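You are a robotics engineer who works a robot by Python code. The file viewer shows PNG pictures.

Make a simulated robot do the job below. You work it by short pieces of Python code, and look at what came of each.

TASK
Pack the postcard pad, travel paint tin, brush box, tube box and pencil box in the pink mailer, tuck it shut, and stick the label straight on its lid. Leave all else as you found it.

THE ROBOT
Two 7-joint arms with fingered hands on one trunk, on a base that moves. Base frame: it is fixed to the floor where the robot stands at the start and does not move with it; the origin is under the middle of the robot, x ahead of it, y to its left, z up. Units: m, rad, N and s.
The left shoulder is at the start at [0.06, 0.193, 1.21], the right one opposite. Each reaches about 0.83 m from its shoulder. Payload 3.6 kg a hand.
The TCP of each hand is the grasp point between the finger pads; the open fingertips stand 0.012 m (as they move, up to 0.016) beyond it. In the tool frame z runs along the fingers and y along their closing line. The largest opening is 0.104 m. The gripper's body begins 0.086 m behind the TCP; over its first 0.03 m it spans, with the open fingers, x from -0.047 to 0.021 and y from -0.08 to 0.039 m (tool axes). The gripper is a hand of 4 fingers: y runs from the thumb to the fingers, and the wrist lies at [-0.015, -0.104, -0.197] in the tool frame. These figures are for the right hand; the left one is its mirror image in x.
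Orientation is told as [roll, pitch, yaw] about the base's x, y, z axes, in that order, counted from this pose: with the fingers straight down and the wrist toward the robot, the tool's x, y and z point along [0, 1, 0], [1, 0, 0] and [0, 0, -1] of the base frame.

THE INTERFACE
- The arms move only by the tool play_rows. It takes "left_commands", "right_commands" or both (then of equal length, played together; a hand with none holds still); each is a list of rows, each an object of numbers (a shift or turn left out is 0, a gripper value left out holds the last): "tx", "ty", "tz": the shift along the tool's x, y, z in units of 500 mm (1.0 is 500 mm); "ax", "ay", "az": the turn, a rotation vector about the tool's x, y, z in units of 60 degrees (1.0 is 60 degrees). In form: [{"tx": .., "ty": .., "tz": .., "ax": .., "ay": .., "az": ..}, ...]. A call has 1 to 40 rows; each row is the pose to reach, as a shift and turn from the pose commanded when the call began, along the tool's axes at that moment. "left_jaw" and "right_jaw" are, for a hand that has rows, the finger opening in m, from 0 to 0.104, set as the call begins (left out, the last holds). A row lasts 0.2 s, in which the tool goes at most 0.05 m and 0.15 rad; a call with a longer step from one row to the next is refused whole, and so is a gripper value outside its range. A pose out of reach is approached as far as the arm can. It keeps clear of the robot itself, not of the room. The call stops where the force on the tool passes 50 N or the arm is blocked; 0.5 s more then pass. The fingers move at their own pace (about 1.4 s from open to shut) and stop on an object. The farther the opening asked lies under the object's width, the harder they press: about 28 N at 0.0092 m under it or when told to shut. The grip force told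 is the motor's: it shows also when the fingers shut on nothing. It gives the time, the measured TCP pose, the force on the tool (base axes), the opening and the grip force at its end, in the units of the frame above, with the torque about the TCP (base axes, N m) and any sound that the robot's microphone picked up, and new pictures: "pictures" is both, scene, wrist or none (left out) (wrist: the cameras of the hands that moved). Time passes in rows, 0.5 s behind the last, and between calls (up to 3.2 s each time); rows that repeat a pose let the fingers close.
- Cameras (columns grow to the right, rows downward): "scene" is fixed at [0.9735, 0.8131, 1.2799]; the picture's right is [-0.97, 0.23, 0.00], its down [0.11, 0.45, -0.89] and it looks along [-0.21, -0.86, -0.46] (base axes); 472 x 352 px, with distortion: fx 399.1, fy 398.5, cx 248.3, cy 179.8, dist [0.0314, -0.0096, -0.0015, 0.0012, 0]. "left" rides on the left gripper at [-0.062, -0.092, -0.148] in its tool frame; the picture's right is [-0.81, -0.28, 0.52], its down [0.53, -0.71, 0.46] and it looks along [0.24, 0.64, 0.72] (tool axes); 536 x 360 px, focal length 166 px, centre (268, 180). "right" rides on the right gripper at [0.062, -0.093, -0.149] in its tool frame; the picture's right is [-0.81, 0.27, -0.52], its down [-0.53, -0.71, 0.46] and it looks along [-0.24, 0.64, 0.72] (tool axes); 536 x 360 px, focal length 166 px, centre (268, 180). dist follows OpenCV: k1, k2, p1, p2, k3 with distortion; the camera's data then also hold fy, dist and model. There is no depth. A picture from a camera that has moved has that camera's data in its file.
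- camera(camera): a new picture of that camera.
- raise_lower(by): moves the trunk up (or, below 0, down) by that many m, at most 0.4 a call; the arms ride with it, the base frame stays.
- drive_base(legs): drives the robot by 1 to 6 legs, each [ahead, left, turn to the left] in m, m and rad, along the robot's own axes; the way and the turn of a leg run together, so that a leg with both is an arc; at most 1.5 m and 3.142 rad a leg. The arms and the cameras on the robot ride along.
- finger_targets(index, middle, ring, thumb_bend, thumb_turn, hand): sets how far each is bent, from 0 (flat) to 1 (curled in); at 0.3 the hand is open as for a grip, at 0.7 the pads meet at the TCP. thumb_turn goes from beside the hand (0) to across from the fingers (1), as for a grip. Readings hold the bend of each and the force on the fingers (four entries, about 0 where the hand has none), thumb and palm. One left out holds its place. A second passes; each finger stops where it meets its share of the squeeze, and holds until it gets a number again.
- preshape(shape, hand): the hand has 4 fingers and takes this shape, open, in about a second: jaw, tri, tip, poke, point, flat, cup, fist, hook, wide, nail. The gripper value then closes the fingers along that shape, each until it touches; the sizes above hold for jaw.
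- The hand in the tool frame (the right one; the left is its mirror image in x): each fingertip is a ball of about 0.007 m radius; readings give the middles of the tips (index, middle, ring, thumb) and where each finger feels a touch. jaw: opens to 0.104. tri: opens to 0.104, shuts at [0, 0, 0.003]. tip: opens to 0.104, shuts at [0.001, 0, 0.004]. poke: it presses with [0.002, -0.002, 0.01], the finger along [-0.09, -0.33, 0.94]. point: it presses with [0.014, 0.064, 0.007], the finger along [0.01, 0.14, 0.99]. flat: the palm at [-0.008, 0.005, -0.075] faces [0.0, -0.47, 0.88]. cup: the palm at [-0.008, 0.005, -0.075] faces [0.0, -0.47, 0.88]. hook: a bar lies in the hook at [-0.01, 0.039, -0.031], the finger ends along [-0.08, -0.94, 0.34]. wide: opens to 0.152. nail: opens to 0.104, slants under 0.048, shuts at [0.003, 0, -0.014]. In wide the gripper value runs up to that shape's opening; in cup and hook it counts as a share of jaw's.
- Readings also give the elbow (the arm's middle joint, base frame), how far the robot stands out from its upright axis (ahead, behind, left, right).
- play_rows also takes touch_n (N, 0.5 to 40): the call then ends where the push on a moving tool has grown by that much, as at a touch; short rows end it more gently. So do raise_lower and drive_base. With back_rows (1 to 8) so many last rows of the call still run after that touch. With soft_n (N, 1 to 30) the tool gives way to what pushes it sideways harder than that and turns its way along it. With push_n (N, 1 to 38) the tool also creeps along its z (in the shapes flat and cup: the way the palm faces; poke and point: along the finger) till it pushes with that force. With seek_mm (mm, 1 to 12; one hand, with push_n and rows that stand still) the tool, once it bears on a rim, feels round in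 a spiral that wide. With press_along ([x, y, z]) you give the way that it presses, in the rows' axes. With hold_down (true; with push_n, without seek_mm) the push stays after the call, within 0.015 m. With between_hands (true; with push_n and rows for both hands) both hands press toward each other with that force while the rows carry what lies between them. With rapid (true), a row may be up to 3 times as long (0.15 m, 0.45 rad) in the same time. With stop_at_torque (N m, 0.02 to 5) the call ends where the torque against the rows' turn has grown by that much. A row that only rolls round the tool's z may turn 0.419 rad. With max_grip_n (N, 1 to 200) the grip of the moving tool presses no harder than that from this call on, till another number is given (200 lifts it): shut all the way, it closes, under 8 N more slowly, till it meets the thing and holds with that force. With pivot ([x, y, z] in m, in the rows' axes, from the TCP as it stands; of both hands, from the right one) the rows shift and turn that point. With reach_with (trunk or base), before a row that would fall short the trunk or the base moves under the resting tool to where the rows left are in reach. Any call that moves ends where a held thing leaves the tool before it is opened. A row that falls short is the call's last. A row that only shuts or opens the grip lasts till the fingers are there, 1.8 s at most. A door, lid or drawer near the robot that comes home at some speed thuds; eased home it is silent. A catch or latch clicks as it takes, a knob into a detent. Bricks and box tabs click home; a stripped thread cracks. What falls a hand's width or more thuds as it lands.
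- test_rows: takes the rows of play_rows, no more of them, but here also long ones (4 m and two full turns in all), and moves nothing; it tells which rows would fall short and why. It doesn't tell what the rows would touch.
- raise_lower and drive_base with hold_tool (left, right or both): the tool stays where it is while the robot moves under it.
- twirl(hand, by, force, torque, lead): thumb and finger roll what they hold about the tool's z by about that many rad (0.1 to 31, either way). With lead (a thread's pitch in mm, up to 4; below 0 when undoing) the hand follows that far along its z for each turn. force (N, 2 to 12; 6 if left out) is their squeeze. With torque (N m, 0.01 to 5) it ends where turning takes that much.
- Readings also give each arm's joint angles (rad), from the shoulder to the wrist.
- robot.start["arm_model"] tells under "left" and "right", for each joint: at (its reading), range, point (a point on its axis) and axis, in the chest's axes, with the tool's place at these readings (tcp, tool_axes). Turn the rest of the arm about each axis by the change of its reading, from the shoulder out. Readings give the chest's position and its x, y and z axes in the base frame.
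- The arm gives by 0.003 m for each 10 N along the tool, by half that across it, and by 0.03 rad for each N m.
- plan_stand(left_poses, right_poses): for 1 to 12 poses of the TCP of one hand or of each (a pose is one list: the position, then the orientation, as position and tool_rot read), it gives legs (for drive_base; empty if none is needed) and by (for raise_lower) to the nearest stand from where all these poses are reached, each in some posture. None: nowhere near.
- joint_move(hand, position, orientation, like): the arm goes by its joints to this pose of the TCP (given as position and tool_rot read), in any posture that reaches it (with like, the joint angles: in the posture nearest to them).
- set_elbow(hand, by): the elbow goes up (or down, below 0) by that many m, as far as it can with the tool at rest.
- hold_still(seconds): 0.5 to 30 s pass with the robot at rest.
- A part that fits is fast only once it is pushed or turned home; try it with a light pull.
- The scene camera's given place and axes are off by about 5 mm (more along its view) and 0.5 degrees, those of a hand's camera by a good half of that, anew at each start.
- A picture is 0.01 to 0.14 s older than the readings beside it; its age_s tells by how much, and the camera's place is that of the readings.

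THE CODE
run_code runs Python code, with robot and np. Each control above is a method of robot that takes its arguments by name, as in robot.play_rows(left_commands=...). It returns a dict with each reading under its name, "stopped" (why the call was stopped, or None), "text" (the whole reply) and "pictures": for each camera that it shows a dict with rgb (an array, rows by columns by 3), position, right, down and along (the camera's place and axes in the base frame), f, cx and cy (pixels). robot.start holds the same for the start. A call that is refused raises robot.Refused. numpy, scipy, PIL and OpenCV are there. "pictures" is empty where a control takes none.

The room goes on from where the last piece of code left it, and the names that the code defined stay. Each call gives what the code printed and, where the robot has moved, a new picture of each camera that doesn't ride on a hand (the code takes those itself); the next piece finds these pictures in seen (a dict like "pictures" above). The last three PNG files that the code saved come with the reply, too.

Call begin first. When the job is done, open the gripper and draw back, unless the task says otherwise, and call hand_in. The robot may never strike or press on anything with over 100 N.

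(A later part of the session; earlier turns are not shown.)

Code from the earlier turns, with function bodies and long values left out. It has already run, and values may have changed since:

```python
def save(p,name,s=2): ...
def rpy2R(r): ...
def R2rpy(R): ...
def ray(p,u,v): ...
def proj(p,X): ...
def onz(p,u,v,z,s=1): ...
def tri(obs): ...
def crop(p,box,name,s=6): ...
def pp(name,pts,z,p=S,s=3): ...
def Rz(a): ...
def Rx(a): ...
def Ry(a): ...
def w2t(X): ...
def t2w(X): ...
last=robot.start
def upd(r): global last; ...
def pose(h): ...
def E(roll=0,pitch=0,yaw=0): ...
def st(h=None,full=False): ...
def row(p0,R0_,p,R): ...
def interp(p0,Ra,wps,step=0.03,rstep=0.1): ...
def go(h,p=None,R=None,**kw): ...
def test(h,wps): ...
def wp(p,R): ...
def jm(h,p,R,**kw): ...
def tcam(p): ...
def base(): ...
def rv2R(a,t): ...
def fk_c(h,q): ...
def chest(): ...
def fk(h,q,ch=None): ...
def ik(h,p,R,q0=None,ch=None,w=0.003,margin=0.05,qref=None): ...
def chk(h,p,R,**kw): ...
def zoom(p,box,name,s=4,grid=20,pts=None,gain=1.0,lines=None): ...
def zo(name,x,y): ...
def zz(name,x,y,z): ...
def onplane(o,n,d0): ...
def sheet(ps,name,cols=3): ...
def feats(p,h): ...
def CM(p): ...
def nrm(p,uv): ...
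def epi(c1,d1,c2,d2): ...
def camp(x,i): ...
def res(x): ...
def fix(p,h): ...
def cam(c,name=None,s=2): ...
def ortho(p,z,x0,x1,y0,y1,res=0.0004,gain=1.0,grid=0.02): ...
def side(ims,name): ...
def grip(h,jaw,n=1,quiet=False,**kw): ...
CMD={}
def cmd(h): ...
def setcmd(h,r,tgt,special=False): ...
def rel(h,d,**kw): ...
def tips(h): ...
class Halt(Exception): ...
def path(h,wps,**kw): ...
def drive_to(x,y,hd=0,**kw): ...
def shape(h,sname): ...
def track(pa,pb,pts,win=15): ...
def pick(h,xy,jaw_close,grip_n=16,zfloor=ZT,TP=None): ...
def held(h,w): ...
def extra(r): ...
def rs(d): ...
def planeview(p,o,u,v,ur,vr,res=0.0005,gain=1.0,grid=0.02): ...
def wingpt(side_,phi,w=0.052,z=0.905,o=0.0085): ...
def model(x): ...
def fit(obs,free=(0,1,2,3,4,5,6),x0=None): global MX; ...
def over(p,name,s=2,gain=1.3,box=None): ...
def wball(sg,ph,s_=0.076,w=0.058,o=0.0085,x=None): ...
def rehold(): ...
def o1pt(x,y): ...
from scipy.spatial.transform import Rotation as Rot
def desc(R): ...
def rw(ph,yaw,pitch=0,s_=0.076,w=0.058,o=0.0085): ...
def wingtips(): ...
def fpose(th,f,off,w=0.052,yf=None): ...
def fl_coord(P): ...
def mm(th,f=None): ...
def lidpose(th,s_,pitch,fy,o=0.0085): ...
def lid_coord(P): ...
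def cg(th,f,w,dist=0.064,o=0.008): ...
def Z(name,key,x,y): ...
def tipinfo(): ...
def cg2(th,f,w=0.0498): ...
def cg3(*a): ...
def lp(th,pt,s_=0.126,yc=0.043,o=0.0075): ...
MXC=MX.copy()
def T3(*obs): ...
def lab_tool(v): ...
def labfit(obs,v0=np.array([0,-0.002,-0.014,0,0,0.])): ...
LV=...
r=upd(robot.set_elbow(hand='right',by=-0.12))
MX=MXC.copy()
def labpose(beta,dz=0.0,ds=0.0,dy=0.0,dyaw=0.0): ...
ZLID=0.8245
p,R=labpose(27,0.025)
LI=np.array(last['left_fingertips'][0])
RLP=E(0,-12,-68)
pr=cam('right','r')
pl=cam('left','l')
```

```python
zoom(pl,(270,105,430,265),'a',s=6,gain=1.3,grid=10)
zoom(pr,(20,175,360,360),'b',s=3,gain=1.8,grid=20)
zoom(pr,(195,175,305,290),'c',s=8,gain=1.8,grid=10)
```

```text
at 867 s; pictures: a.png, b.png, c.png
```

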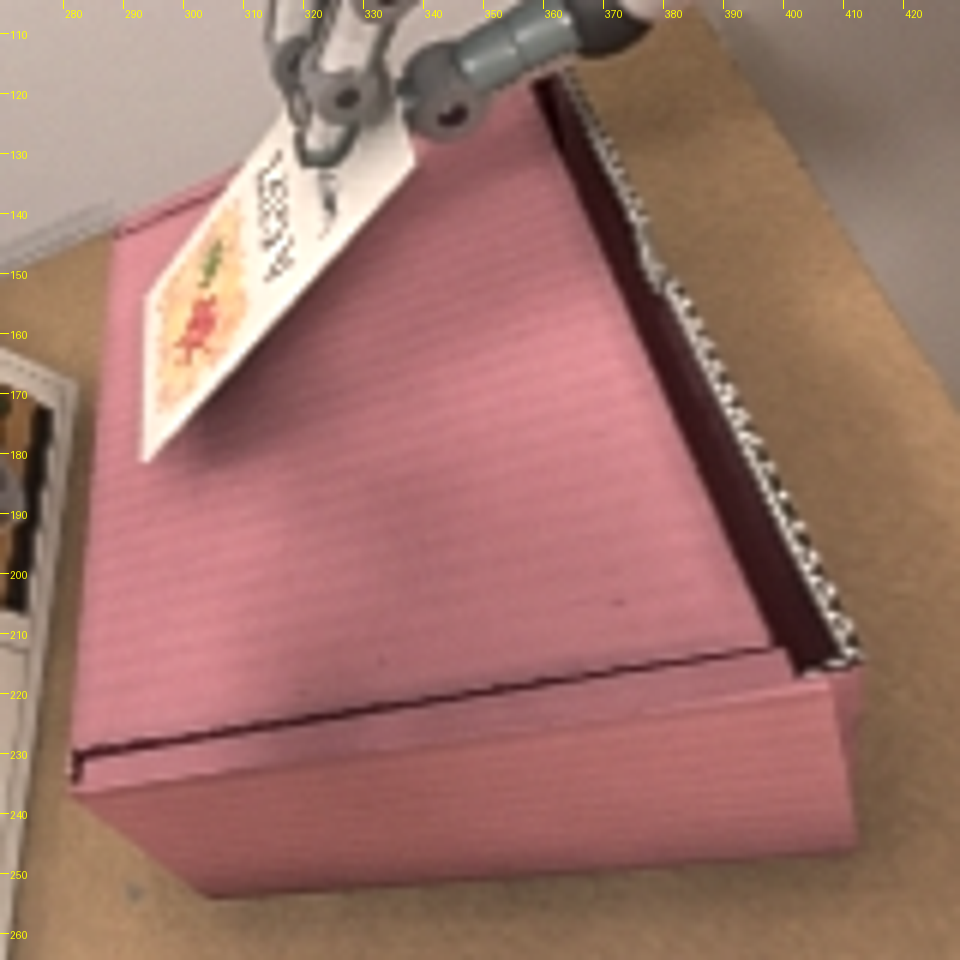

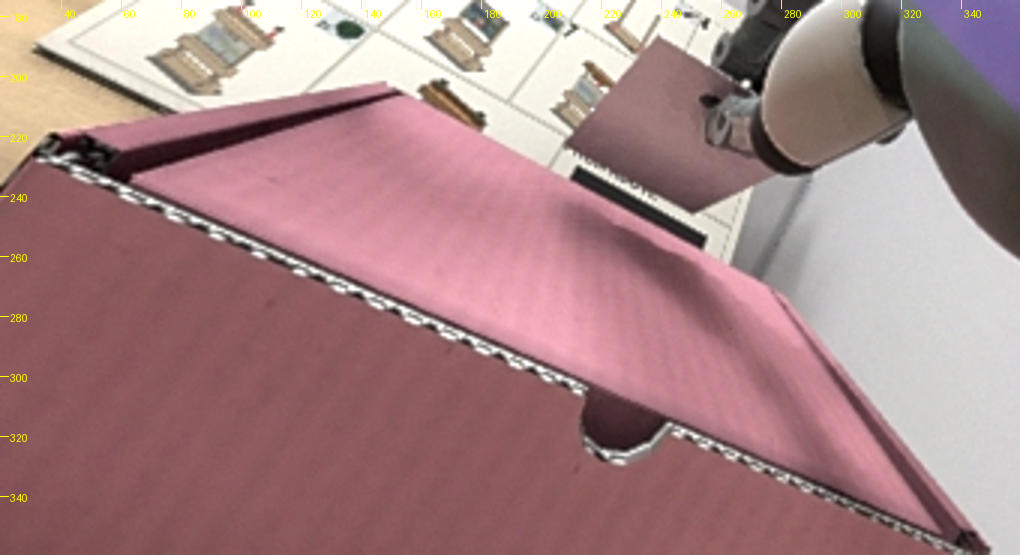

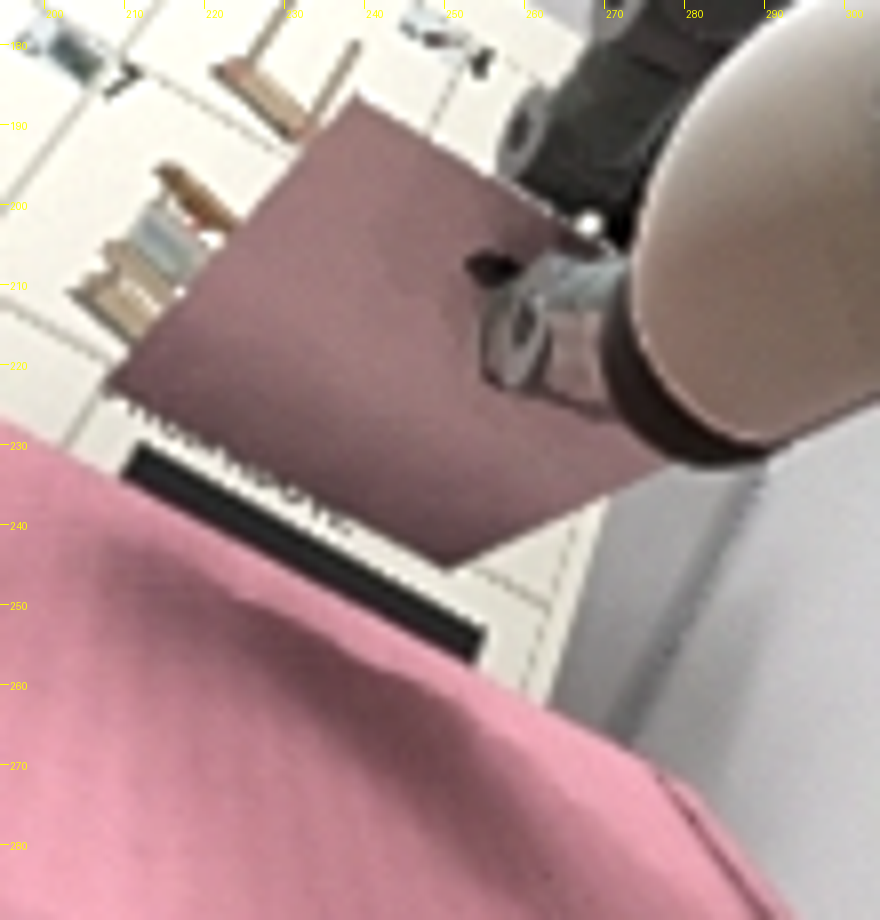

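```python
LC={'hL':T3(('a',78,752),('b',399,92)),'hR':T3(('a',116,238),('c',657,772)),'lidL':T3(('a',772,645),('b',131,179)),'lidR':T3(('a',533,84),('b',945,535)),
    'FL':T3(('a',143,465),('c',106,388)),'FR':T3(('a',146,294),('c',448,572)),'NL':T3(('a',416,163),('c',359,93))}
for k,v in LC.items(): print(k,v)
ang=lambda d: np.degrees(np.arctan2(d[1],d[0]))
g=lambda k: LC[k][0]
print('lid yaw: left edge',ang(g('hL')-g('lidL')),'right edge',ang(g('hR')-g('lidR')),'hinge',ang(g('hL')-g('hR'))-90,'front',ang(g('lidL')-g('lidR'))-90)
print('lid centre',np.mean([g(k) for k in ('hL','hR','lidL','lidR')],0))
print('label yaw: left edge',ang(g('FL')-g('NL')),'far edge',ang(g('FL')-g('FR'))-90,'far mid',(g('FL')+g('FR'))/2)
hp=pose('right')
LV=labfit([(Z('c','NL',359,93),hp),(Z('c','FL',106,388),hp),(Z('c','FR',448,572),hp),(Z('a','FL',143,465),hp),(Z('a','FR',146,294),hp),(Z('a','NL',416,163),hp)])
K,Rl=lab_tool(LV); print({k:(hp[0]+hp[1]@v).round(4).tolist() for k,v in K.items()})
print(last['right_fingertips'],last['right_touch'])
```

```text
hL (array([ 0.7064, -0.2063,  0.8244]), array([0.0009, 0.0009]))
hR (array([ 0.7146, -0.4355,  0.8237]), array([0., 0.]))
lidL (array([ 0.5532, -0.2131,  0.8198]), array([0.0006, 0.0006]))
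lidR (array([ 0.5567, -0.4319,  0.8194]), array([0.0033, 0.0033]))
FL (array([ 0.6825, -0.2859,  0.8431]), array([0.0005, 0.0005]))
FR (array([ 0.6848, -0.3611,  0.8444]), array([0.0006, 0.0006]))
NL (array([ 0.5849, -0.2889,  0.9035]), array([0., 0.]))
lid yaw: left edge 2.5374385320520982 right edge -1.315489239873404 hinge 2.049802331647726 front 0.9052970575995545
lid centre [ 0.6327 -0.3217  0.8218]
label yaw: left edge 1.7872477224516115 far edge 1.7506703484937276 far mid [ 0.6836 -0.3235  0.8437]
label in tool: o [-0.0026 -0.0015 -0.0151] rot deg [2.8 0.2 0.8] res [ 0.1 -0.2 -0.9 -0.1  1.1  0.6 -0.5  0.3 -0.6  0.2  0.2 -0.2  0.3]
{'NL': [0.5846, -0.2889, 0.9036], 'NR': [0.5882, -0.3673, 0.9044], 'FL': [0.6834, -0.285, 0.8428], 'FR': [0.6869, -0.3635, 0.8436], 'C': [0.6358, -0.3262, 0.8736], 'F': [0.6851, -0.3243, 0.8432], 'N': [0.5864, -0.3281, 0.904]}
[[0.0078, 0.0032, 0.003], [-0.0095, 0.0034, 0.0028], [-0.025, -0.0039, -0.0657], [-0.0011, -0.007, 0.0029]] [[0.0087, -0.0017, 0.0031], [-0.0094, -0.0018, 0.0028], None, [-0.0011, -0.002, 0.0033]]
at 867 s; pictures: none, as the robot has not moved
```

```python
FT=np.array([0.6905,-0.3215,0.8237])
p0,R0c=cmd('right'); Fnow=hp[0]+hp[1]@K['F']; PIN=np.array([0,-0.002,0.003])
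d=FT-Fnow; print(d)
go('right',p0+d+[0,0,0.006],R0c,step=0.005)
go('right',p0+d,R0c,step=0.002)
pB,RB=cmd('right'); pin0=pB+RB@PIN
axis=Rz(np.radians(2.2))@np.array([0,1.,0])
def arc(db,dp):
    Q=Rot.from_rotvec(-np.radians(db)*axis).as_matrix(); R=Rot.from_rotvec(-np.radians(dp)*axis).as_matrix()@RB
    return FT+Q@(pin0-FT)-R@PIN,R
print(arc(10,3)[0],desc(arc(10,3)[1]),desc(RB))
pl0=cam('left'); zoom(pl0,(270,105,430,265),'a0',s=5,gain=1.3,grid=10)
path('right',[arc(4,1.5),arc(8,3)],step=0.003)
print(last['right_touch'])
pl=cam('left'); zoom(pl,(270,105,430,265),'a',s=5,gain=1.3,grid=10)
pr=cam('right'); zoom(pr,(170,160,330,290),'c',s=6,gain=1.8,grid=10)
```

```text
[ 0.0054  0.0028 -0.0195]
right p [ 0.6046 -0.3231  0.8859] rpy [ -2.8 -61.2   5.2] F [-0.2 -0.1  0.3] M [-0.01 -0.02 -0.03] open 0.0 gf 14.2 ff [5.5, 5.8, 0.1, 0.1, 11.2, 0.0]
right p [ 0.6049 -0.3229  0.8788] rpy [ -2.8 -61.2   5.2] F [-0.2  0.1  0.2] M [-0.01 -0.04  0.04] open 0.0 gf 13.9 ff [5.5, 5.6, 0.0, 0.0, 11.0, 0.1]
[ 0.5974 -0.3228  0.8632] [ -3.2 -64.2   5.7] [ -2.8 -61.2   5.3]
right p [ 0.5988 -0.3231  0.8674] rpy [ -2.3 -64.3   4.9] F [-1.2  1.2 -0.5] M [ 0.   -0.03  0.01] open 0.0 gf 14.1 ff [5.6, 5.8, 0.1, 0.1, 11.2, 0.0]
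[[0.0096, -0.0016, 0.0039], [-0.0087, -0.0022, 0.0031], None, [-0.001, -0.002, 0.0018]]
at 871 s; pictures: scene, a0.png, a.png, c.png
```

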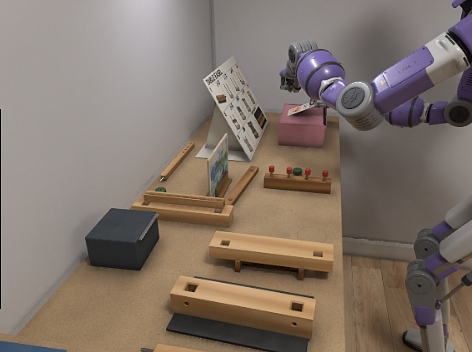

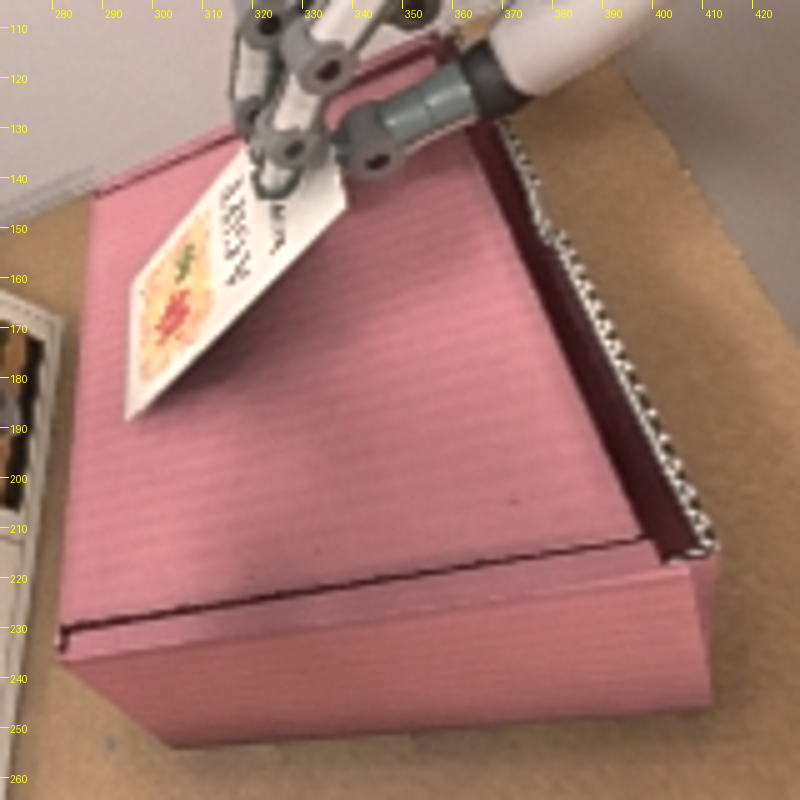

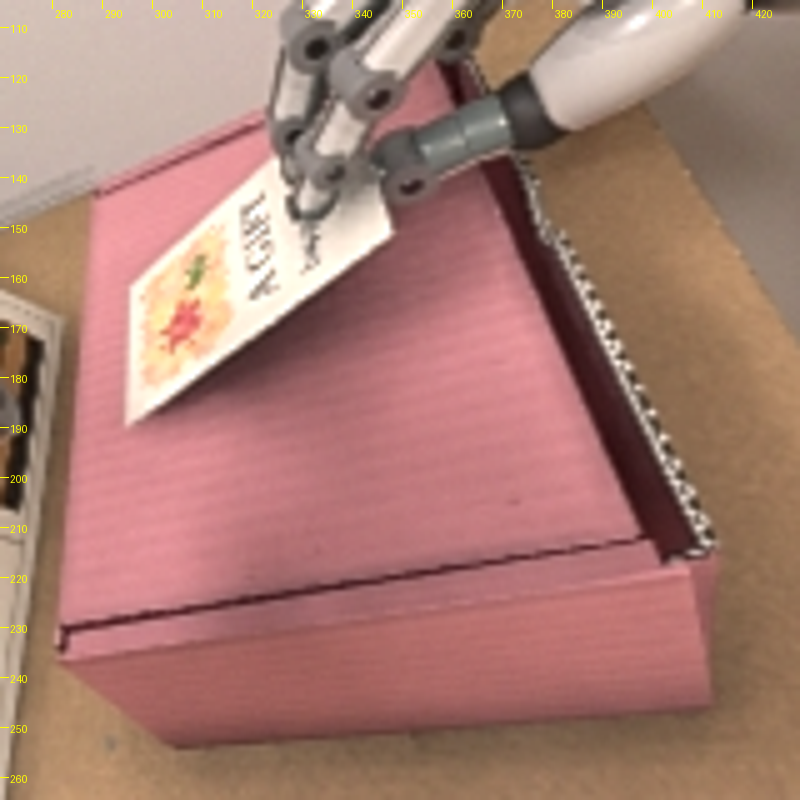

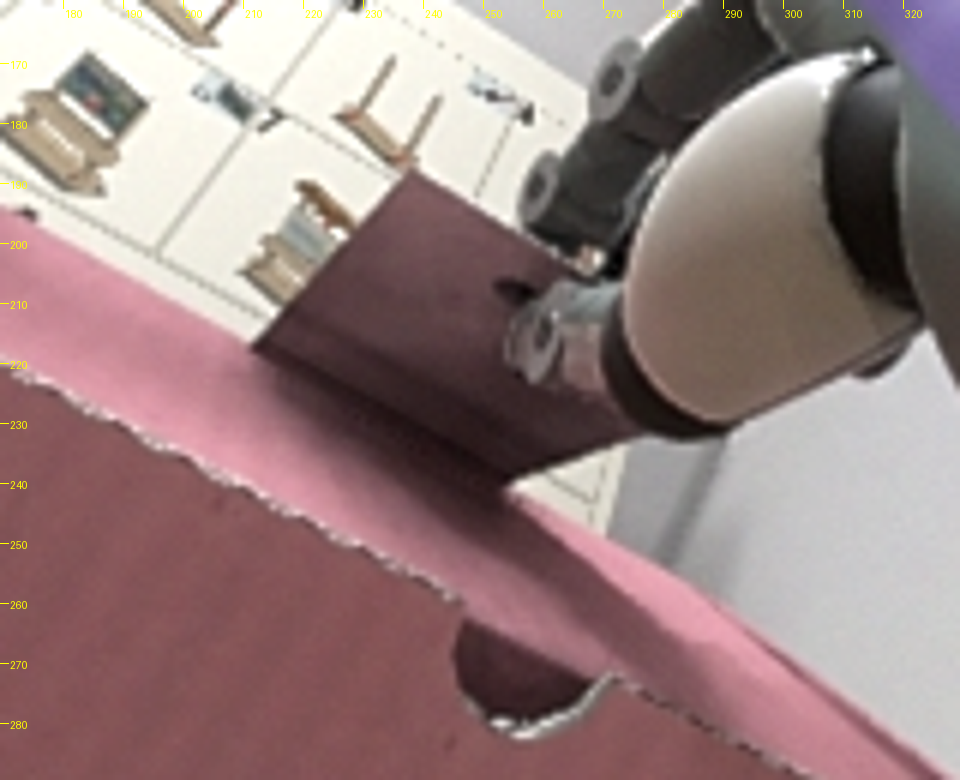

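```python
def onlid(name,x,y):
    k,p,u,v,s=Z(name,'',x,y); P=onz(p,u,v,0.823,s)
    for i in range(3): P=onz(p,u,v,0.8243-0.029*(0.7105-P[0]),s)
    return P
A={k:onlid('a',*xy) for k,xy in dict(FL=(125,427),FR=(131,287),hL=(65,627),hR=(96,198),lidL=(643,538)).items()}
print({k:v.round(4).tolist() for k,v in A.items()})
print('far edge',ang(A['FL']-A['FR'])-90,'hinge',ang(A['hL']-A['hR'])-90,'mid',(A['FL']+A['FR'])/2,(A['hL']+A['hR'])/2)
path('right',[arc(12,4),arc(16,5),arc(18.5,5)],step=0.003,touch_n=3)
print(last['right_touch'],tips('right').round(4))
pl=cam('left'); zoom(pl,(270,105,430,265),'a',s=5,gain=1.3,grid=10)
pr=cam('right'); zoom(pr,(170,160,330,290),'c',s=6,gain=1.8,grid=10)
```

```text
{'FL': [0.69, -0.2834, 0.8237], 'FR': [0.6914, -0.3595, 0.8237], 'hL': [0.7071, -0.2069, 0.8242], 'hR': [0.7145, -0.4348, 0.8244], 'lidL': [0.5528, -0.2122, 0.8197]}
far edge 1.0551273754069683 hinge 1.8598951300849222 mid [ 0.6907 -0.3214  0.8237] [ 0.7108 -0.3209  0.8243]
right p [ 0.5937 -0.3241  0.8488] rpy [ -3.2 -66.5   5.8] F [-0.6  0.2  0.9] M [-0.01 -0.03 -0.02] open 0.0 gf 14.0 ff [5.8, 5.8, 0.0, 0.1, 11.1, 0.1]
[[0.0089, -0.0007, 0.0044], [-0.0092, -0.0013, 0.0039], None, [-0.0008, -0.0027, 0.0005]] [[ 0.5974 -0.316   0.8504]
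 [ 0.5986 -0.3324  0.8505]
 [ 0.5332 -0.3516  0.872 ]
 [ 0.5928 -0.325   0.842 ]]
at 873 s; pictures: scene, a.png, c.png
```

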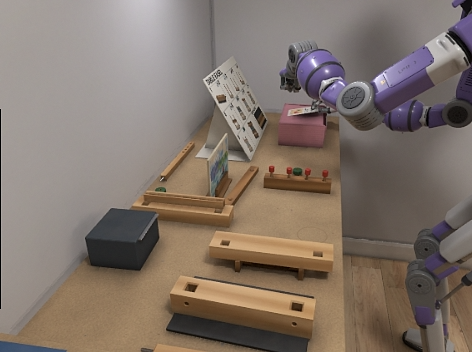

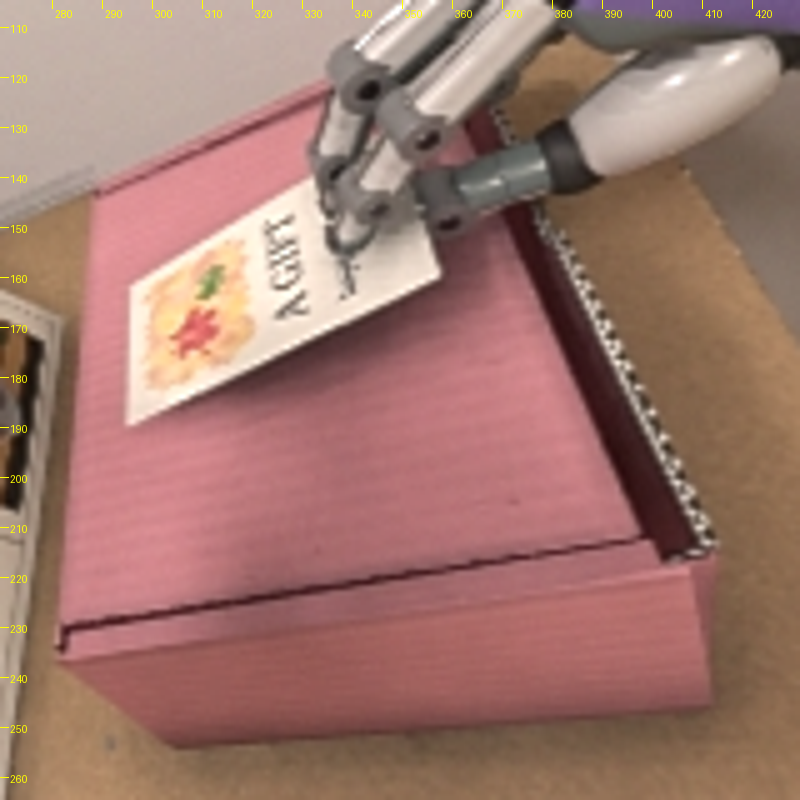

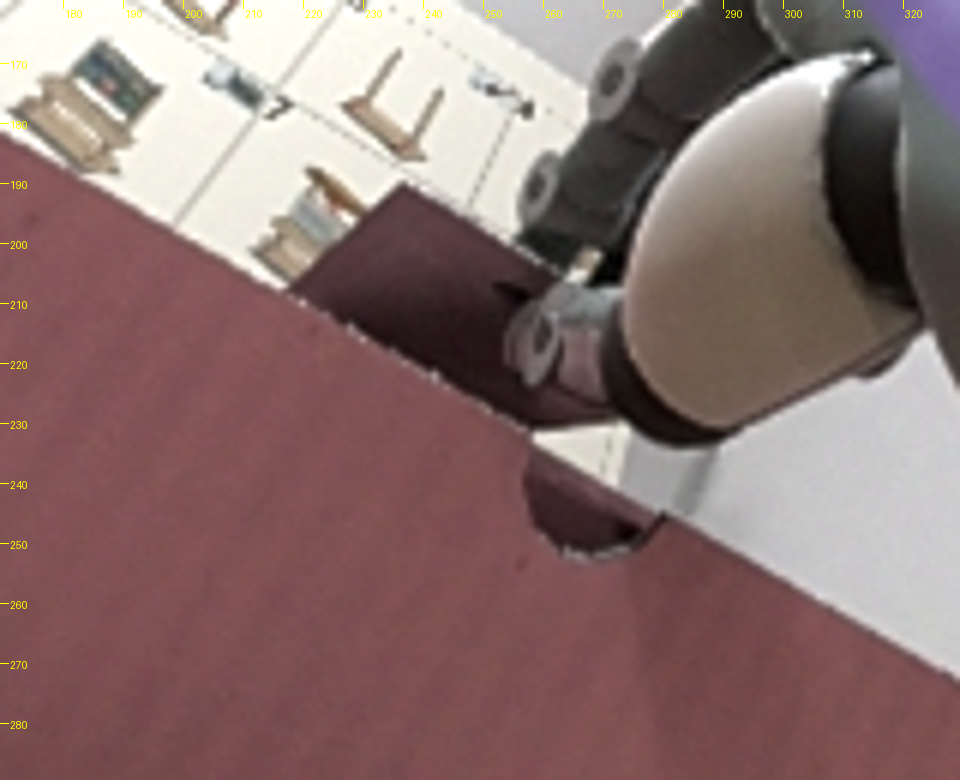

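```python
NL=T3(('a',442,274),('c',404,183)); print(NL,'left edge yaw',ang(A['FL']-NL[0]))
tgt=np.array([0.671,-0.3215,0.835])
path('left',[(tgt+[0,0.02,0.05]-RLP@LI,RLP),(tgt+[0,0,0.012]-RLP@LI,RLP)],step=0.015)
r=go('left',tgt+[0,0,-0.001]-RLP@LI,RLP,step=0.002,touch_n=1.2)
print(tips('left')[0],last['left_touch']); st('right')
pl=cam('left'); zoom(pl,(220,90,400,240),'a',s=5,gain=1.3,grid=10)
pr=cam('right'); zoom(pr,(170,140,330,270),'c',s=6,gain=1.8,grid=10)
```

```text
(array([ 0.576 , -0.2875,  0.8469]), array([0.0002, 0.0002])) left edge yaw 2.072903697606973
left p [ 0.6598 -0.2591  0.834 ] rpy [ -0.2 -11.9 -67.9] F [ 0.2 -0.2  0.3] M [ 0.04 -0.01  0.01] open 0.0002 gf 0.2 ff [0.0, 0.0, 0.0, 0.0, 0.1, 0.0]
  >> stopped in row 8 (left hand): the force on the tool changed by as much as was asked; the commanded pose now lies on the row's line, as far along as the tool got
left p [ 0.6593 -0.2578  0.8225] rpy [  0.3 -12.1 -68.1] F [0.5 0.2 0.4] M [-0.04 -0.01 -0.01] open 0.0002 gf 0.1 ff [0.7, 0.1, 0.0, 0.1, 0.1, 0.0]
STOPPED stopped in row 8 (left hand): the force on the tool changed by as much as was asked; the commanded pose now lies on the row's line, as far along as the tool got
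[ 0.6699 -0.3197  0.8354] [[-0.015, 0.0624, 0.0052], None, None, None]
right p [ 0.5936 -0.3239  0.8487] rpy [ -3.2 -66.5   5.8] F [-0.5  0.2 -0.3] M [-0.03 -0.03  0.01] open 0.0 gf 14.0 ff [6.1, 6.2, 0.0, 0.0, 12.1, 0.0]
STOPPED stopped in row 8 (left hand): the force on the tool changed by as much as was asked; the commanded pose now lies on the row's line, as far along as the tool got
at 878 s; pictures: scene, a.png, c.png
```

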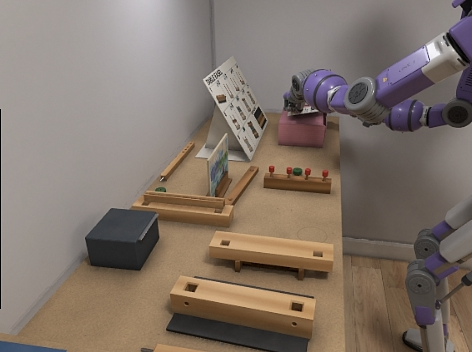

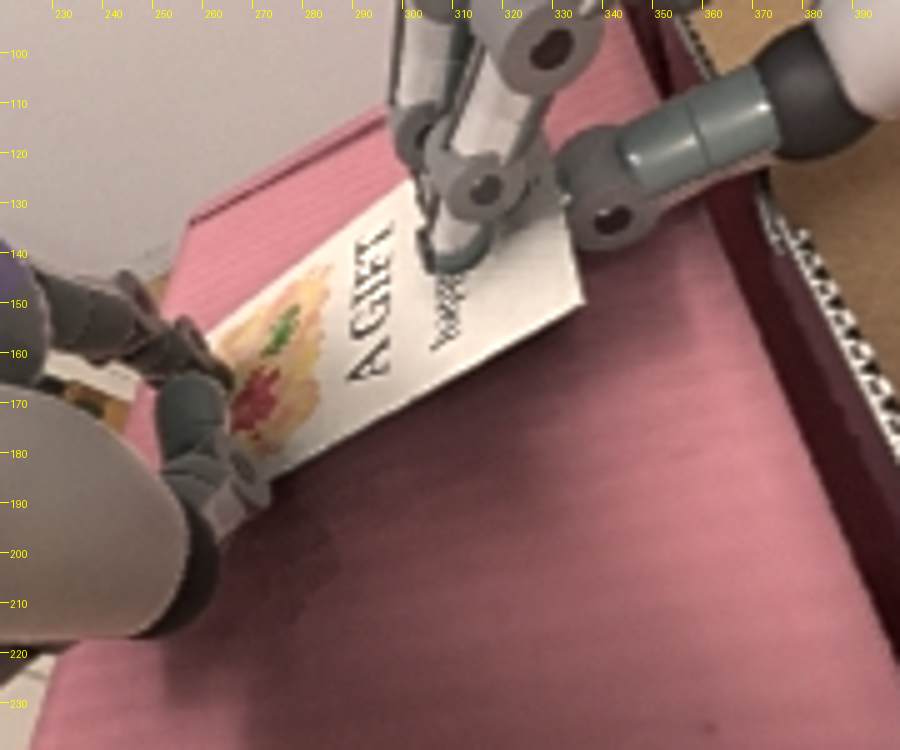

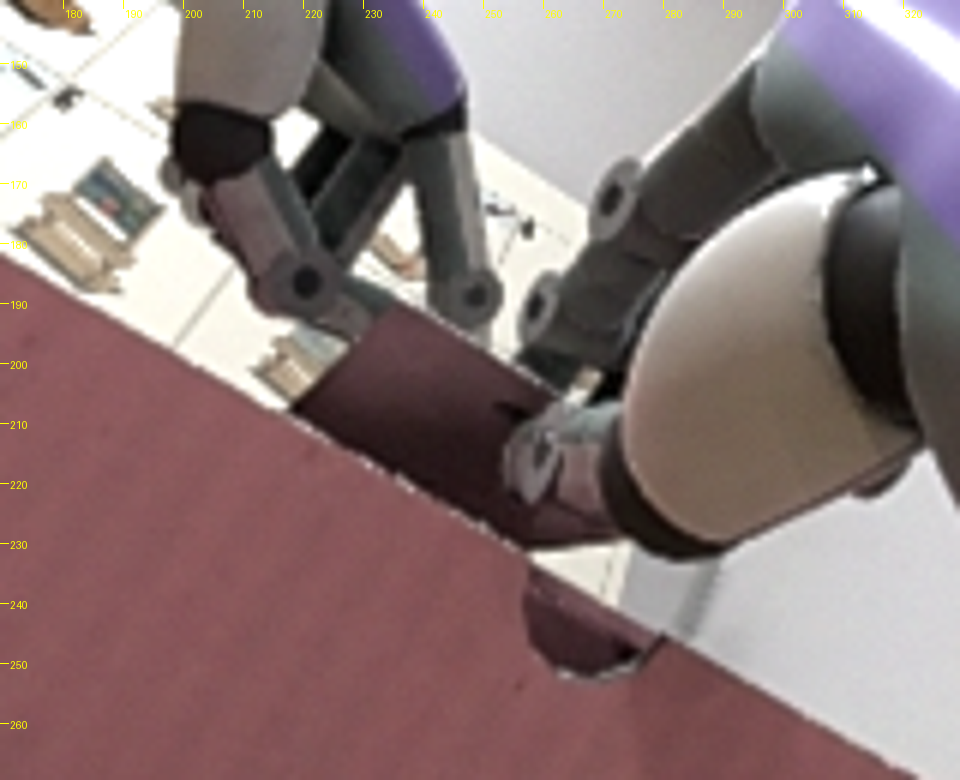

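```python
p,R=pose('left'); dn=(R.T@np.array([0,0,-1.])).round(3).tolist()
r=upd(robot.play_rows(left_commands=[{}]*8,push_n=2,hold_down=True,press_along=dn)); extra(r); CMD.pop('left',None); st('left'); print(tips('left')[0])
grip('right',0.011,n=4)
print(last['right_touch'])
pl=cam('left'); zoom(pl,(220,90,400,240),'a0',s=5,gain=1.3,grid=10)
p,R=cmd('right'); u2=Rz(np.radians(2.2))@np.array([1.,0,0])
go('right',p-0.014*u2,R,step=0.002,ok=True)
pl=cam('left'); zoom(pl,(220,90,400,240),'a1',s=5,gain=1.3,grid=10); st('left')
go('right',p-0.034*u2+[0,0,0.002],R,step=0.002,ok=True)
st('left'); print(tips('left')[0])
pl=cam('left'); zoom(pl,(220,90,400,240),'a',s=5,gain=1.3,grid=10)
```

```text
left p [ 0.661  -0.259   0.8211] rpy [  0.3 -12.4 -68.1] F [0.4 1.2 2.4] M [-0.17 -0.02  0.01] open 0.0002 gf 0.0 ff [2.6, 0.1, 0.0, 0.1, 0.0, 0.1]
[ 0.6708 -0.3217  0.8349]
right p [ 0.5936 -0.3239  0.8485] rpy [ -3.2 -66.3   5.9] F [ 0.3  0.7 -0.2] M [-0.05  0.02 -0.03] open 0.0117 gf 0.0 ff [0.0, 0.0, 0.0, 0.1, 0.4, 0.0]
   tips [[0.0084, 0.0097, 0.003], [-0.0089, 0.0075, 0.0027], [-0.025, -0.0039, -0.0657], [0.0, -0.0136, 0.002]]
[None, None, None, [0.0, -0.0058, 0.0001]]
right p [ 0.5788 -0.3246  0.8488] rpy [ -3.2 -66.3   5.8] F [ 0.4  0.4 -0.1] M [ 0.03  0.03 -0.01] open 0.0095 gf 0.0 ff [0.0, 0.0, 0.1, 0.1, 0.4, 0.0]
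left p [ 0.6603 -0.2602  0.82  ] rpy [  0.3 -12.3 -68.1] F [0.2 0.6 2. ] M [-0.09 -0.02  0.  ] open 0.0963 gf 0.0 ff [1.6, 0.0, 0.1, 0.0, 0.1, 0.1]
right p [ 0.5591 -0.3233  0.8498] rpy [ -3.2 -66.4   5.9] F [ 0.4 -0.1 -0.1] M [-0.    0.05 -0.01] open 0.0111 gf 0.0 ff [0.0, 0.0, 0.1, 0.0, 0.0, 0.0]
left p [ 0.6607 -0.2596  0.8181] rpy [  0.3 -12.3 -68.1] F [0.  0.1 0.7] M [-0.05 -0.   -0.03] open 0.0 gf 0.1 ff [0.7, 0.0, 0.1, 0.0, 0.0, 0.1]
[ 0.671  -0.3215  0.831 ]
at 886 s; pictures: scene, a0.png, a1.png, a.png
```

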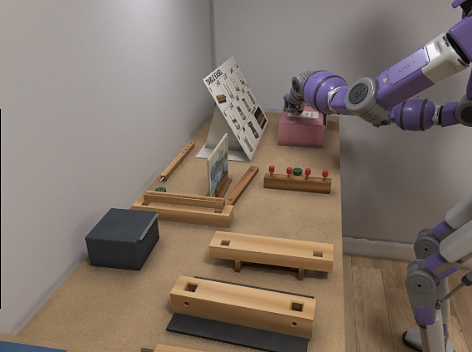

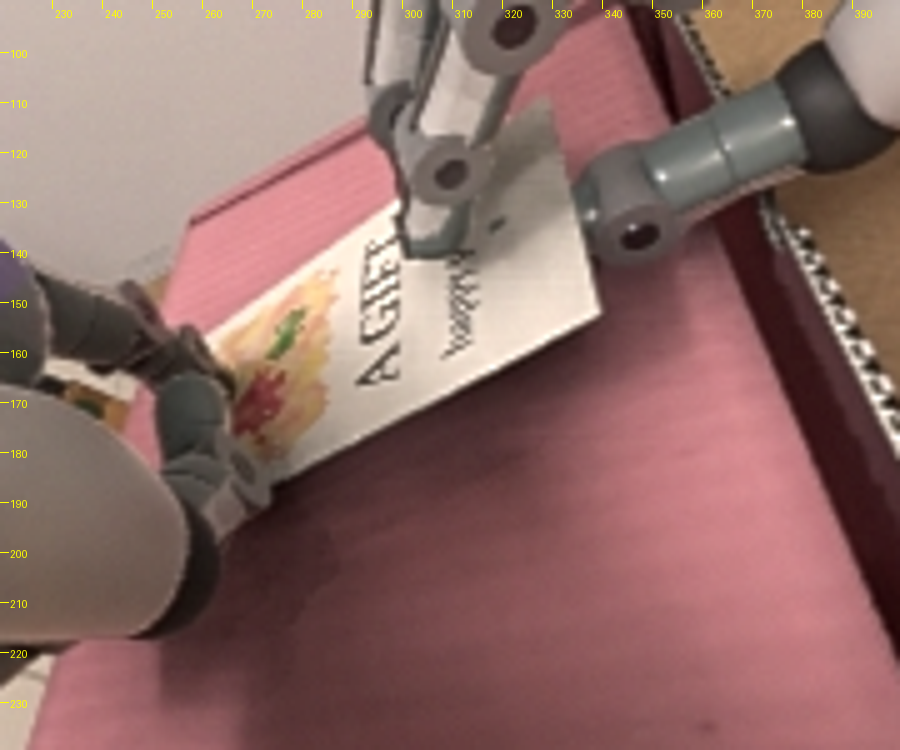

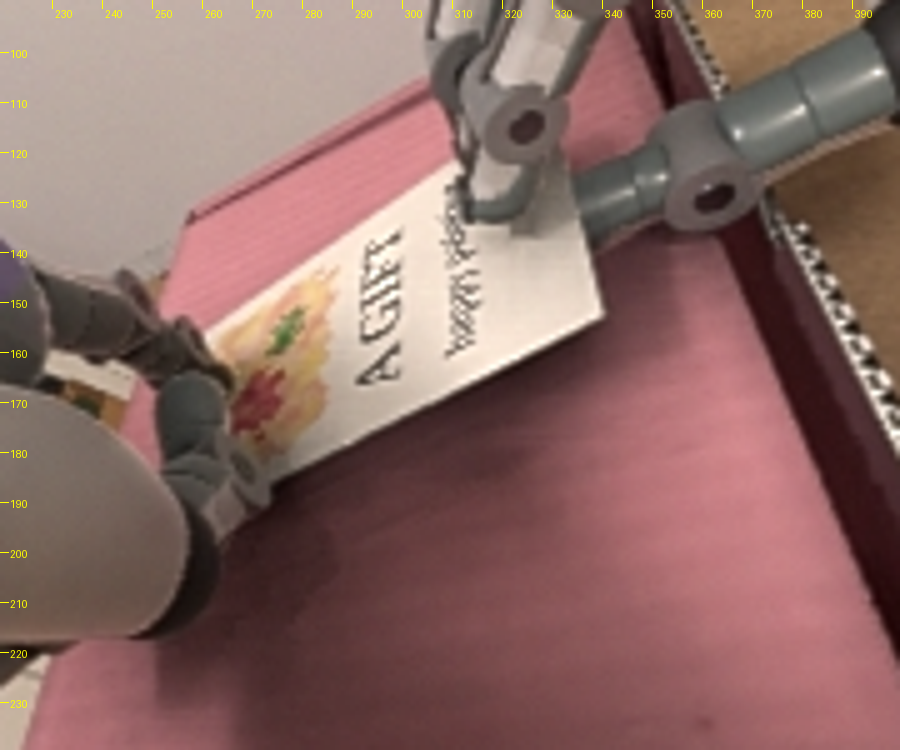

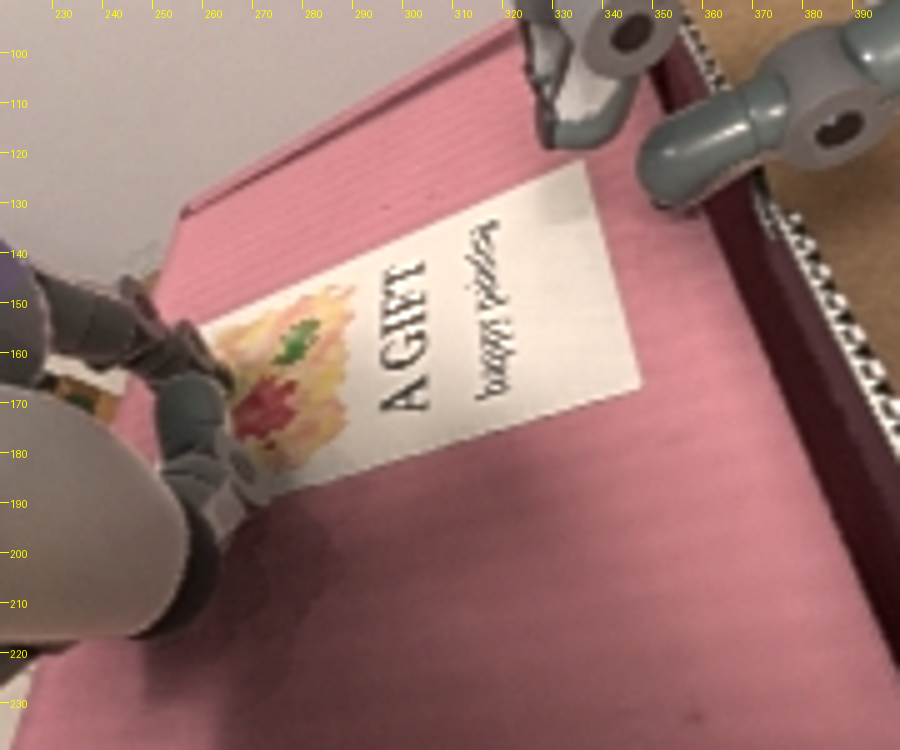

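```python
p,R=cmd('right'); go('right',p+[-0.01,0,0.06],R,step=0.01)
CMD.pop('left',None); p,R=pose('left')
path('left',[(p+[0,0,0.02],R),([0.67,-0.18,0.92],RLP)],step=0.01)
pl=cam('left')
go('right',[0.64,-0.39,0.93],E(0,-15,0))
st('right',True)
pr=cam('right','r')
side([ortho(pl,0.822,0.53,0.73,-0.47,-0.18,gain=1.2),ortho(pr,0.822,0.53,0.73,-0.47,-0.18,gain=1.5)],'o')
```

```text
right p [ 0.549  -0.3239  0.9103] rpy [ -3.  -66.5   5.8] F [-0.  -0.2 -0.4] M [-0.01 -0.   -0.01] open 0.0111 gf 0.1 ff [0.0, 0.0, 0.1, 0.0, 0.0, 0.1]
left p [ 0.6718 -0.1814  0.9201] rpy [ -0.1 -12.  -67.8] F [-0.   0.1 -0.9] M [-0.02  0.   -0.01] open 0.0961 gf 0.1 ff [0.1, 0.0, 0.0, 0.0, 0.0, 0.0]
right p [ 0.6386 -0.3902  0.9311] rpy [  0.2 -15.1   0.3] F [-0.1  0.3 -0.3] M [0.   0.04 0.  ] open 0.011 gf 0.0 ff [0.0, 0.0, 0.0, 0.0, 0.0, 0.1]
right p [ 0.6386 -0.3902  0.9311] rpy [  0.2 -15.1   0.3] F [-0.1  0.3 -0.3] M [0.   0.04 0.  ] open 0.011 gf 0.0 ff [0.0, 0.0, 0.0, 0.0, 0.0, 0.1]
   q [1.733, 1.019, -1.571, 1.597, 0.944, -0.511, 0.613] elbow [ 0.213 -0.461  1.16 ] tips [[0.009, 0.0122, 0.004], [-0.0086, 0.0132, 0.0038], [-0.0247, -0.0071, -0.056], [0.0003, -0.0137, 0.0026]] bend [0.66, 0.66, 0.95, 0.66, 1.0]
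base [0.1117 0.0362] -17.21132748552393 trunk [-0.44, 0.097] chest [0.1502 0.0213 1.2163] out [0.679, 0.26, 0.323, 0.508]
at 894 s; pictures: scene, r.png, o.png
```

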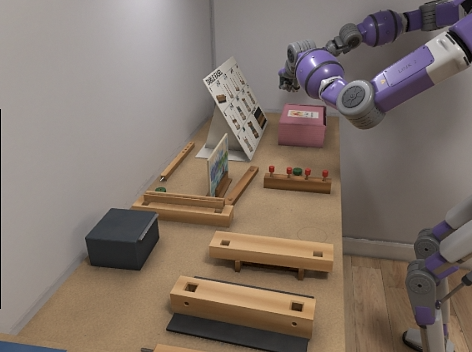

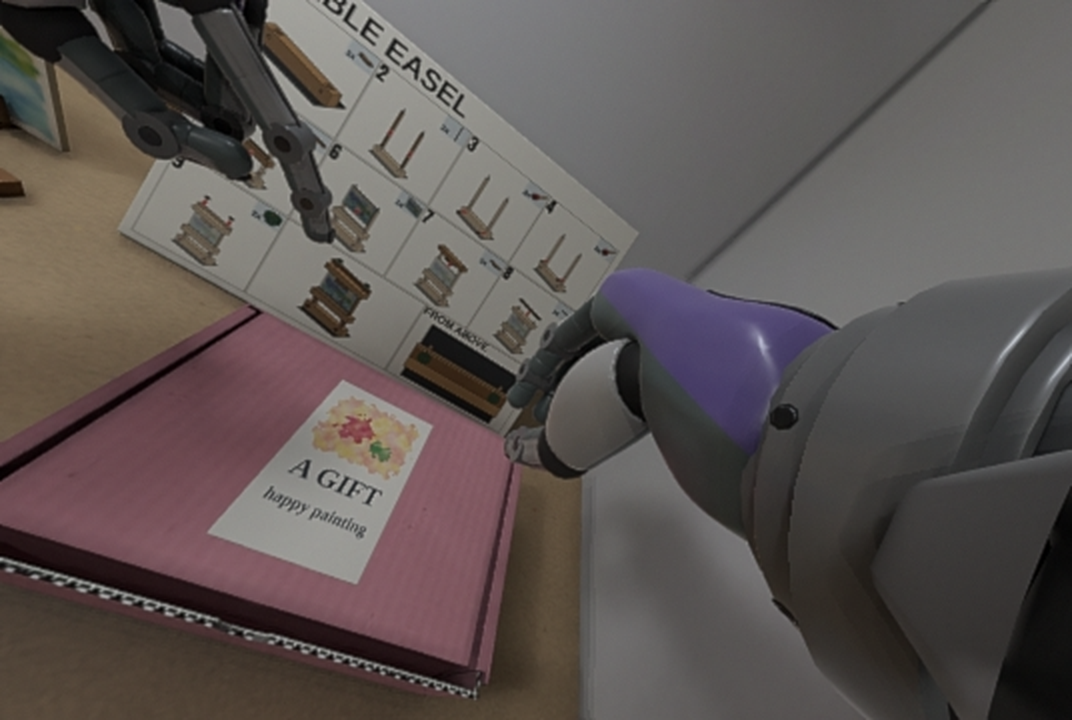

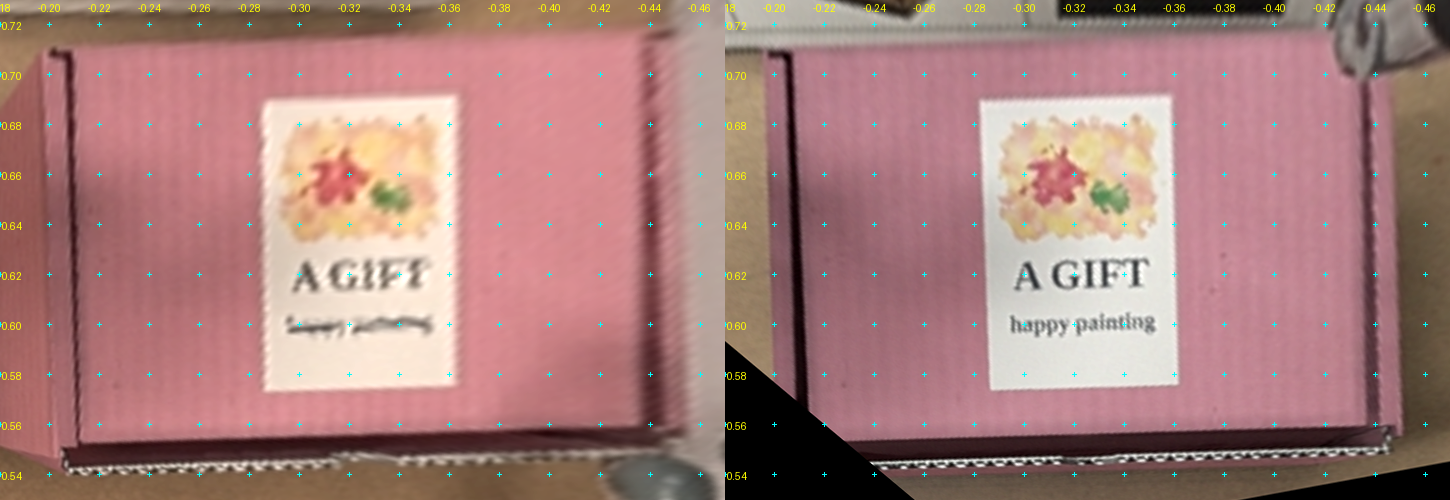

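```python
go('left',[0.66,-0.12,0.93],RLP)
r=upd(robot.set_elbow(hand='right',by=-0.12)); extra(r); CMD.clear()
shape('right','point'); CMD.clear(); RI=np.array(last['right_fingertips'][0]); print(last['right_fingertips'])
RRP=E(0,-6,-8); CEN=np.array([0.6326,-0.3222,0]); v2=Rz(np.radians(1.8))@np.array([0,1.,0]); u2=Rz(np.radians(1.8))@np.array([1.,0,0])
def dab(a,b,F=10,n=7):
    P=CEN+a*u2+b*v2; P[2]=0.8243-0.029*(0.7105-P[0])+0.0075
    path('right',[(P+[0,0,0.009]-RRP@RI,RRP),(P+[0,0,0.001]-RRP@RI,RRP)],step=0.012,quiet=True,hold=2)
    p,R=pose('right'); dn=(R.T@np.array([0,0,-1.])).round(3).tolist()
    r=upd(robot.play_rows(right_commands=[{}]*n,push_n=F,press_along=dn)); extra(r)
    print((a,b),'tip',tips('right')[0].round(4),'F',last['right_force'],'ff',last['right_finger forces'])
    if r['stopped']: raise Halt(r['stopped'])
    CMD.pop('right',None); p,R=pose('right')
    go('right',p+[0,0,0.014],R,step=0.008,quiet=True,hold=0); CMD.pop('right',None)
go('right',CEN+[0,0,0.87]-RRP@RI,RRP)
dab(0,0)
pl=cam('left','l'); st('right',True)
```

```text
left p [ 0.6604 -0.1186  0.9298] rpy [ -0.1 -12.  -67.8] F [ 0.4 -0.1  0.5] M [0.01 0.   0.01] open 0.0961 gf 0.1 ff [0.0, 0.1, 0.0, 0.0, 0.1, 0.1]
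point 0.0 [[0.0134, 0.0622, 0.0003], [-0.0103, -0.0069, -0.057], [-0.0251, -0.0098, -0.0633], [0.0179, 0.0312, -0.0272]] [0.29, 1.0, 1.0, 0.99, 0.87]
[[0.0134, 0.0622, 0.0003], [-0.0103, -0.0069, -0.057], [-0.0251, -0.0098, -0.0633], [0.0179, 0.0312, -0.0272]]
right p [ 0.5707 -0.3271  0.8636] rpy [-0.3 -6.  -8.3] F [-0.3 -1.  -1. ] M [ 0.02 -0.07  0.03] open 0.0 gf 0.0 ff [0.0, 0.0, 0.1, 0.0, 0.0, 0.0]
(0, 0) tip [ 0.6368 -0.3231  0.8285] F [-2.6, 0.8, 8.7] ff [9.2, 0.0, 0.0, 0.0, 0.0, 0.0]
right p [ 0.5712 -0.3273  0.8288] rpy [-0.4 -6.  -8.2] F [-0.4 -0.3 -0.3] M [-0.01  0.   -0.01] open 0.0959 gf 0.1 ff [0.1, 0.0, 0.0, 0.1, 0.0, 0.1]
   q [0.848, 0.756, -0.635, 1.808, 0.478, -1.025, 0.552] elbow [ 0.167 -0.395  1.001] tips [[0.0138, 0.0589, 0.0012], [-0.0103, -0.0069, -0.057], [-0.0251, -0.0098, -0.0633], [0.0179, 0.0312, -0.0272]] bend [0.32, 1.0, 1.0, 0.99, 0.87]
base [0.1117 0.0362] -17.21132748552393 trunk [-0.44, 0.097] chest [0.1505 0.02   1.2168] out [0.616, 0.26, 0.374, 0.473]
at 905 s; pictures: scene, l.png
```

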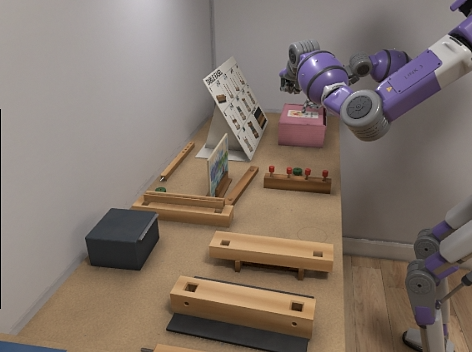

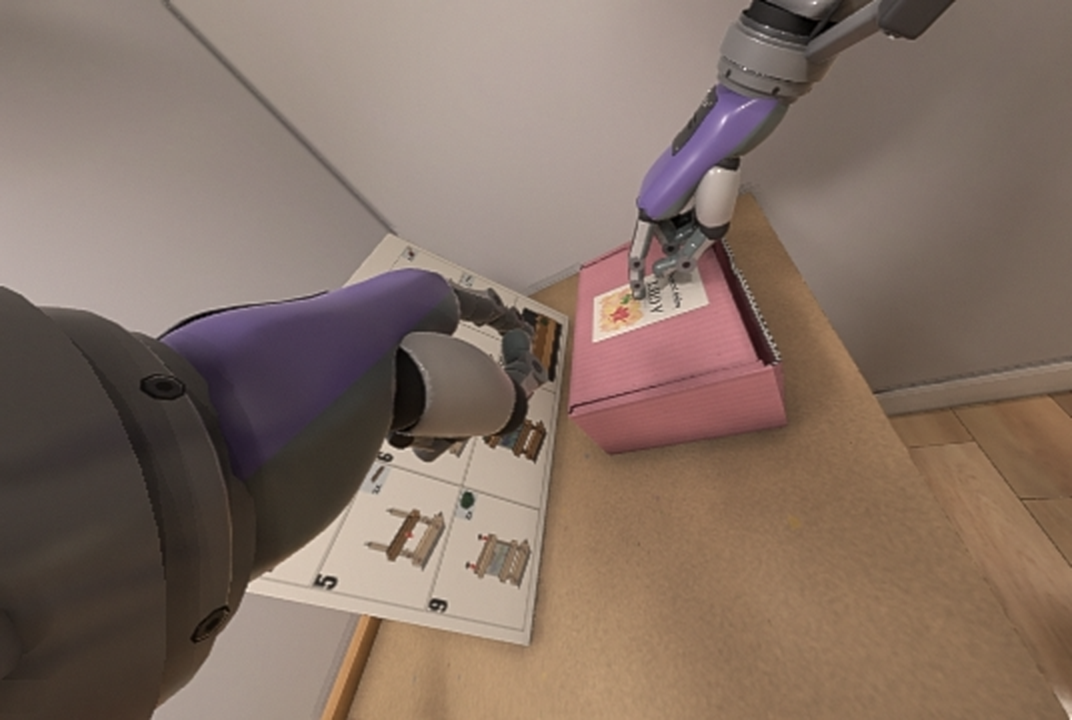

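```python
o1=ortho(pl,0.822,0.53,0.73,-0.47,-0.18,gain=1.2)
RI=np.array([0.0136,0.061,0.0007])
for a,b in [(0.024,0),(0.046,0),(-0.024,0),(-0.047,0)]: dab(a,b)
pl=cam('left')
side([o1,ortho(pl,0.822,0.53,0.73,-0.47,-0.18,gain=1.2)],'o')
```

```text
(0.024, 0) tip [ 0.6596 -0.3198  0.8294] F [-2.1, 0.9, 8.7] ff [8.7, 0.0, 0.0, 0.0, 0.1, 0.1]
(0.046, 0) tip [ 0.6826 -0.3202  0.8314] F [-1.8, 1.1, 8.6] ff [8.4, 0.0, 0.0, 0.0, 0.1, 0.0]
(-0.024, 0) tip [ 0.6146 -0.3228  0.8284] F [-1.2, -0.3, 9.9] ff [9.4, 0.0, 0.0, 0.0, 0.0, 0.0]
(-0.047, 0) tip [ 0.5905 -0.3222  0.8277] F [-1.4, 0.4, 10.2] ff [9.6, 0.1, 0.0, 0.0, 0.0, 0.0]
at 921 s; pictures: scene, o.png
```

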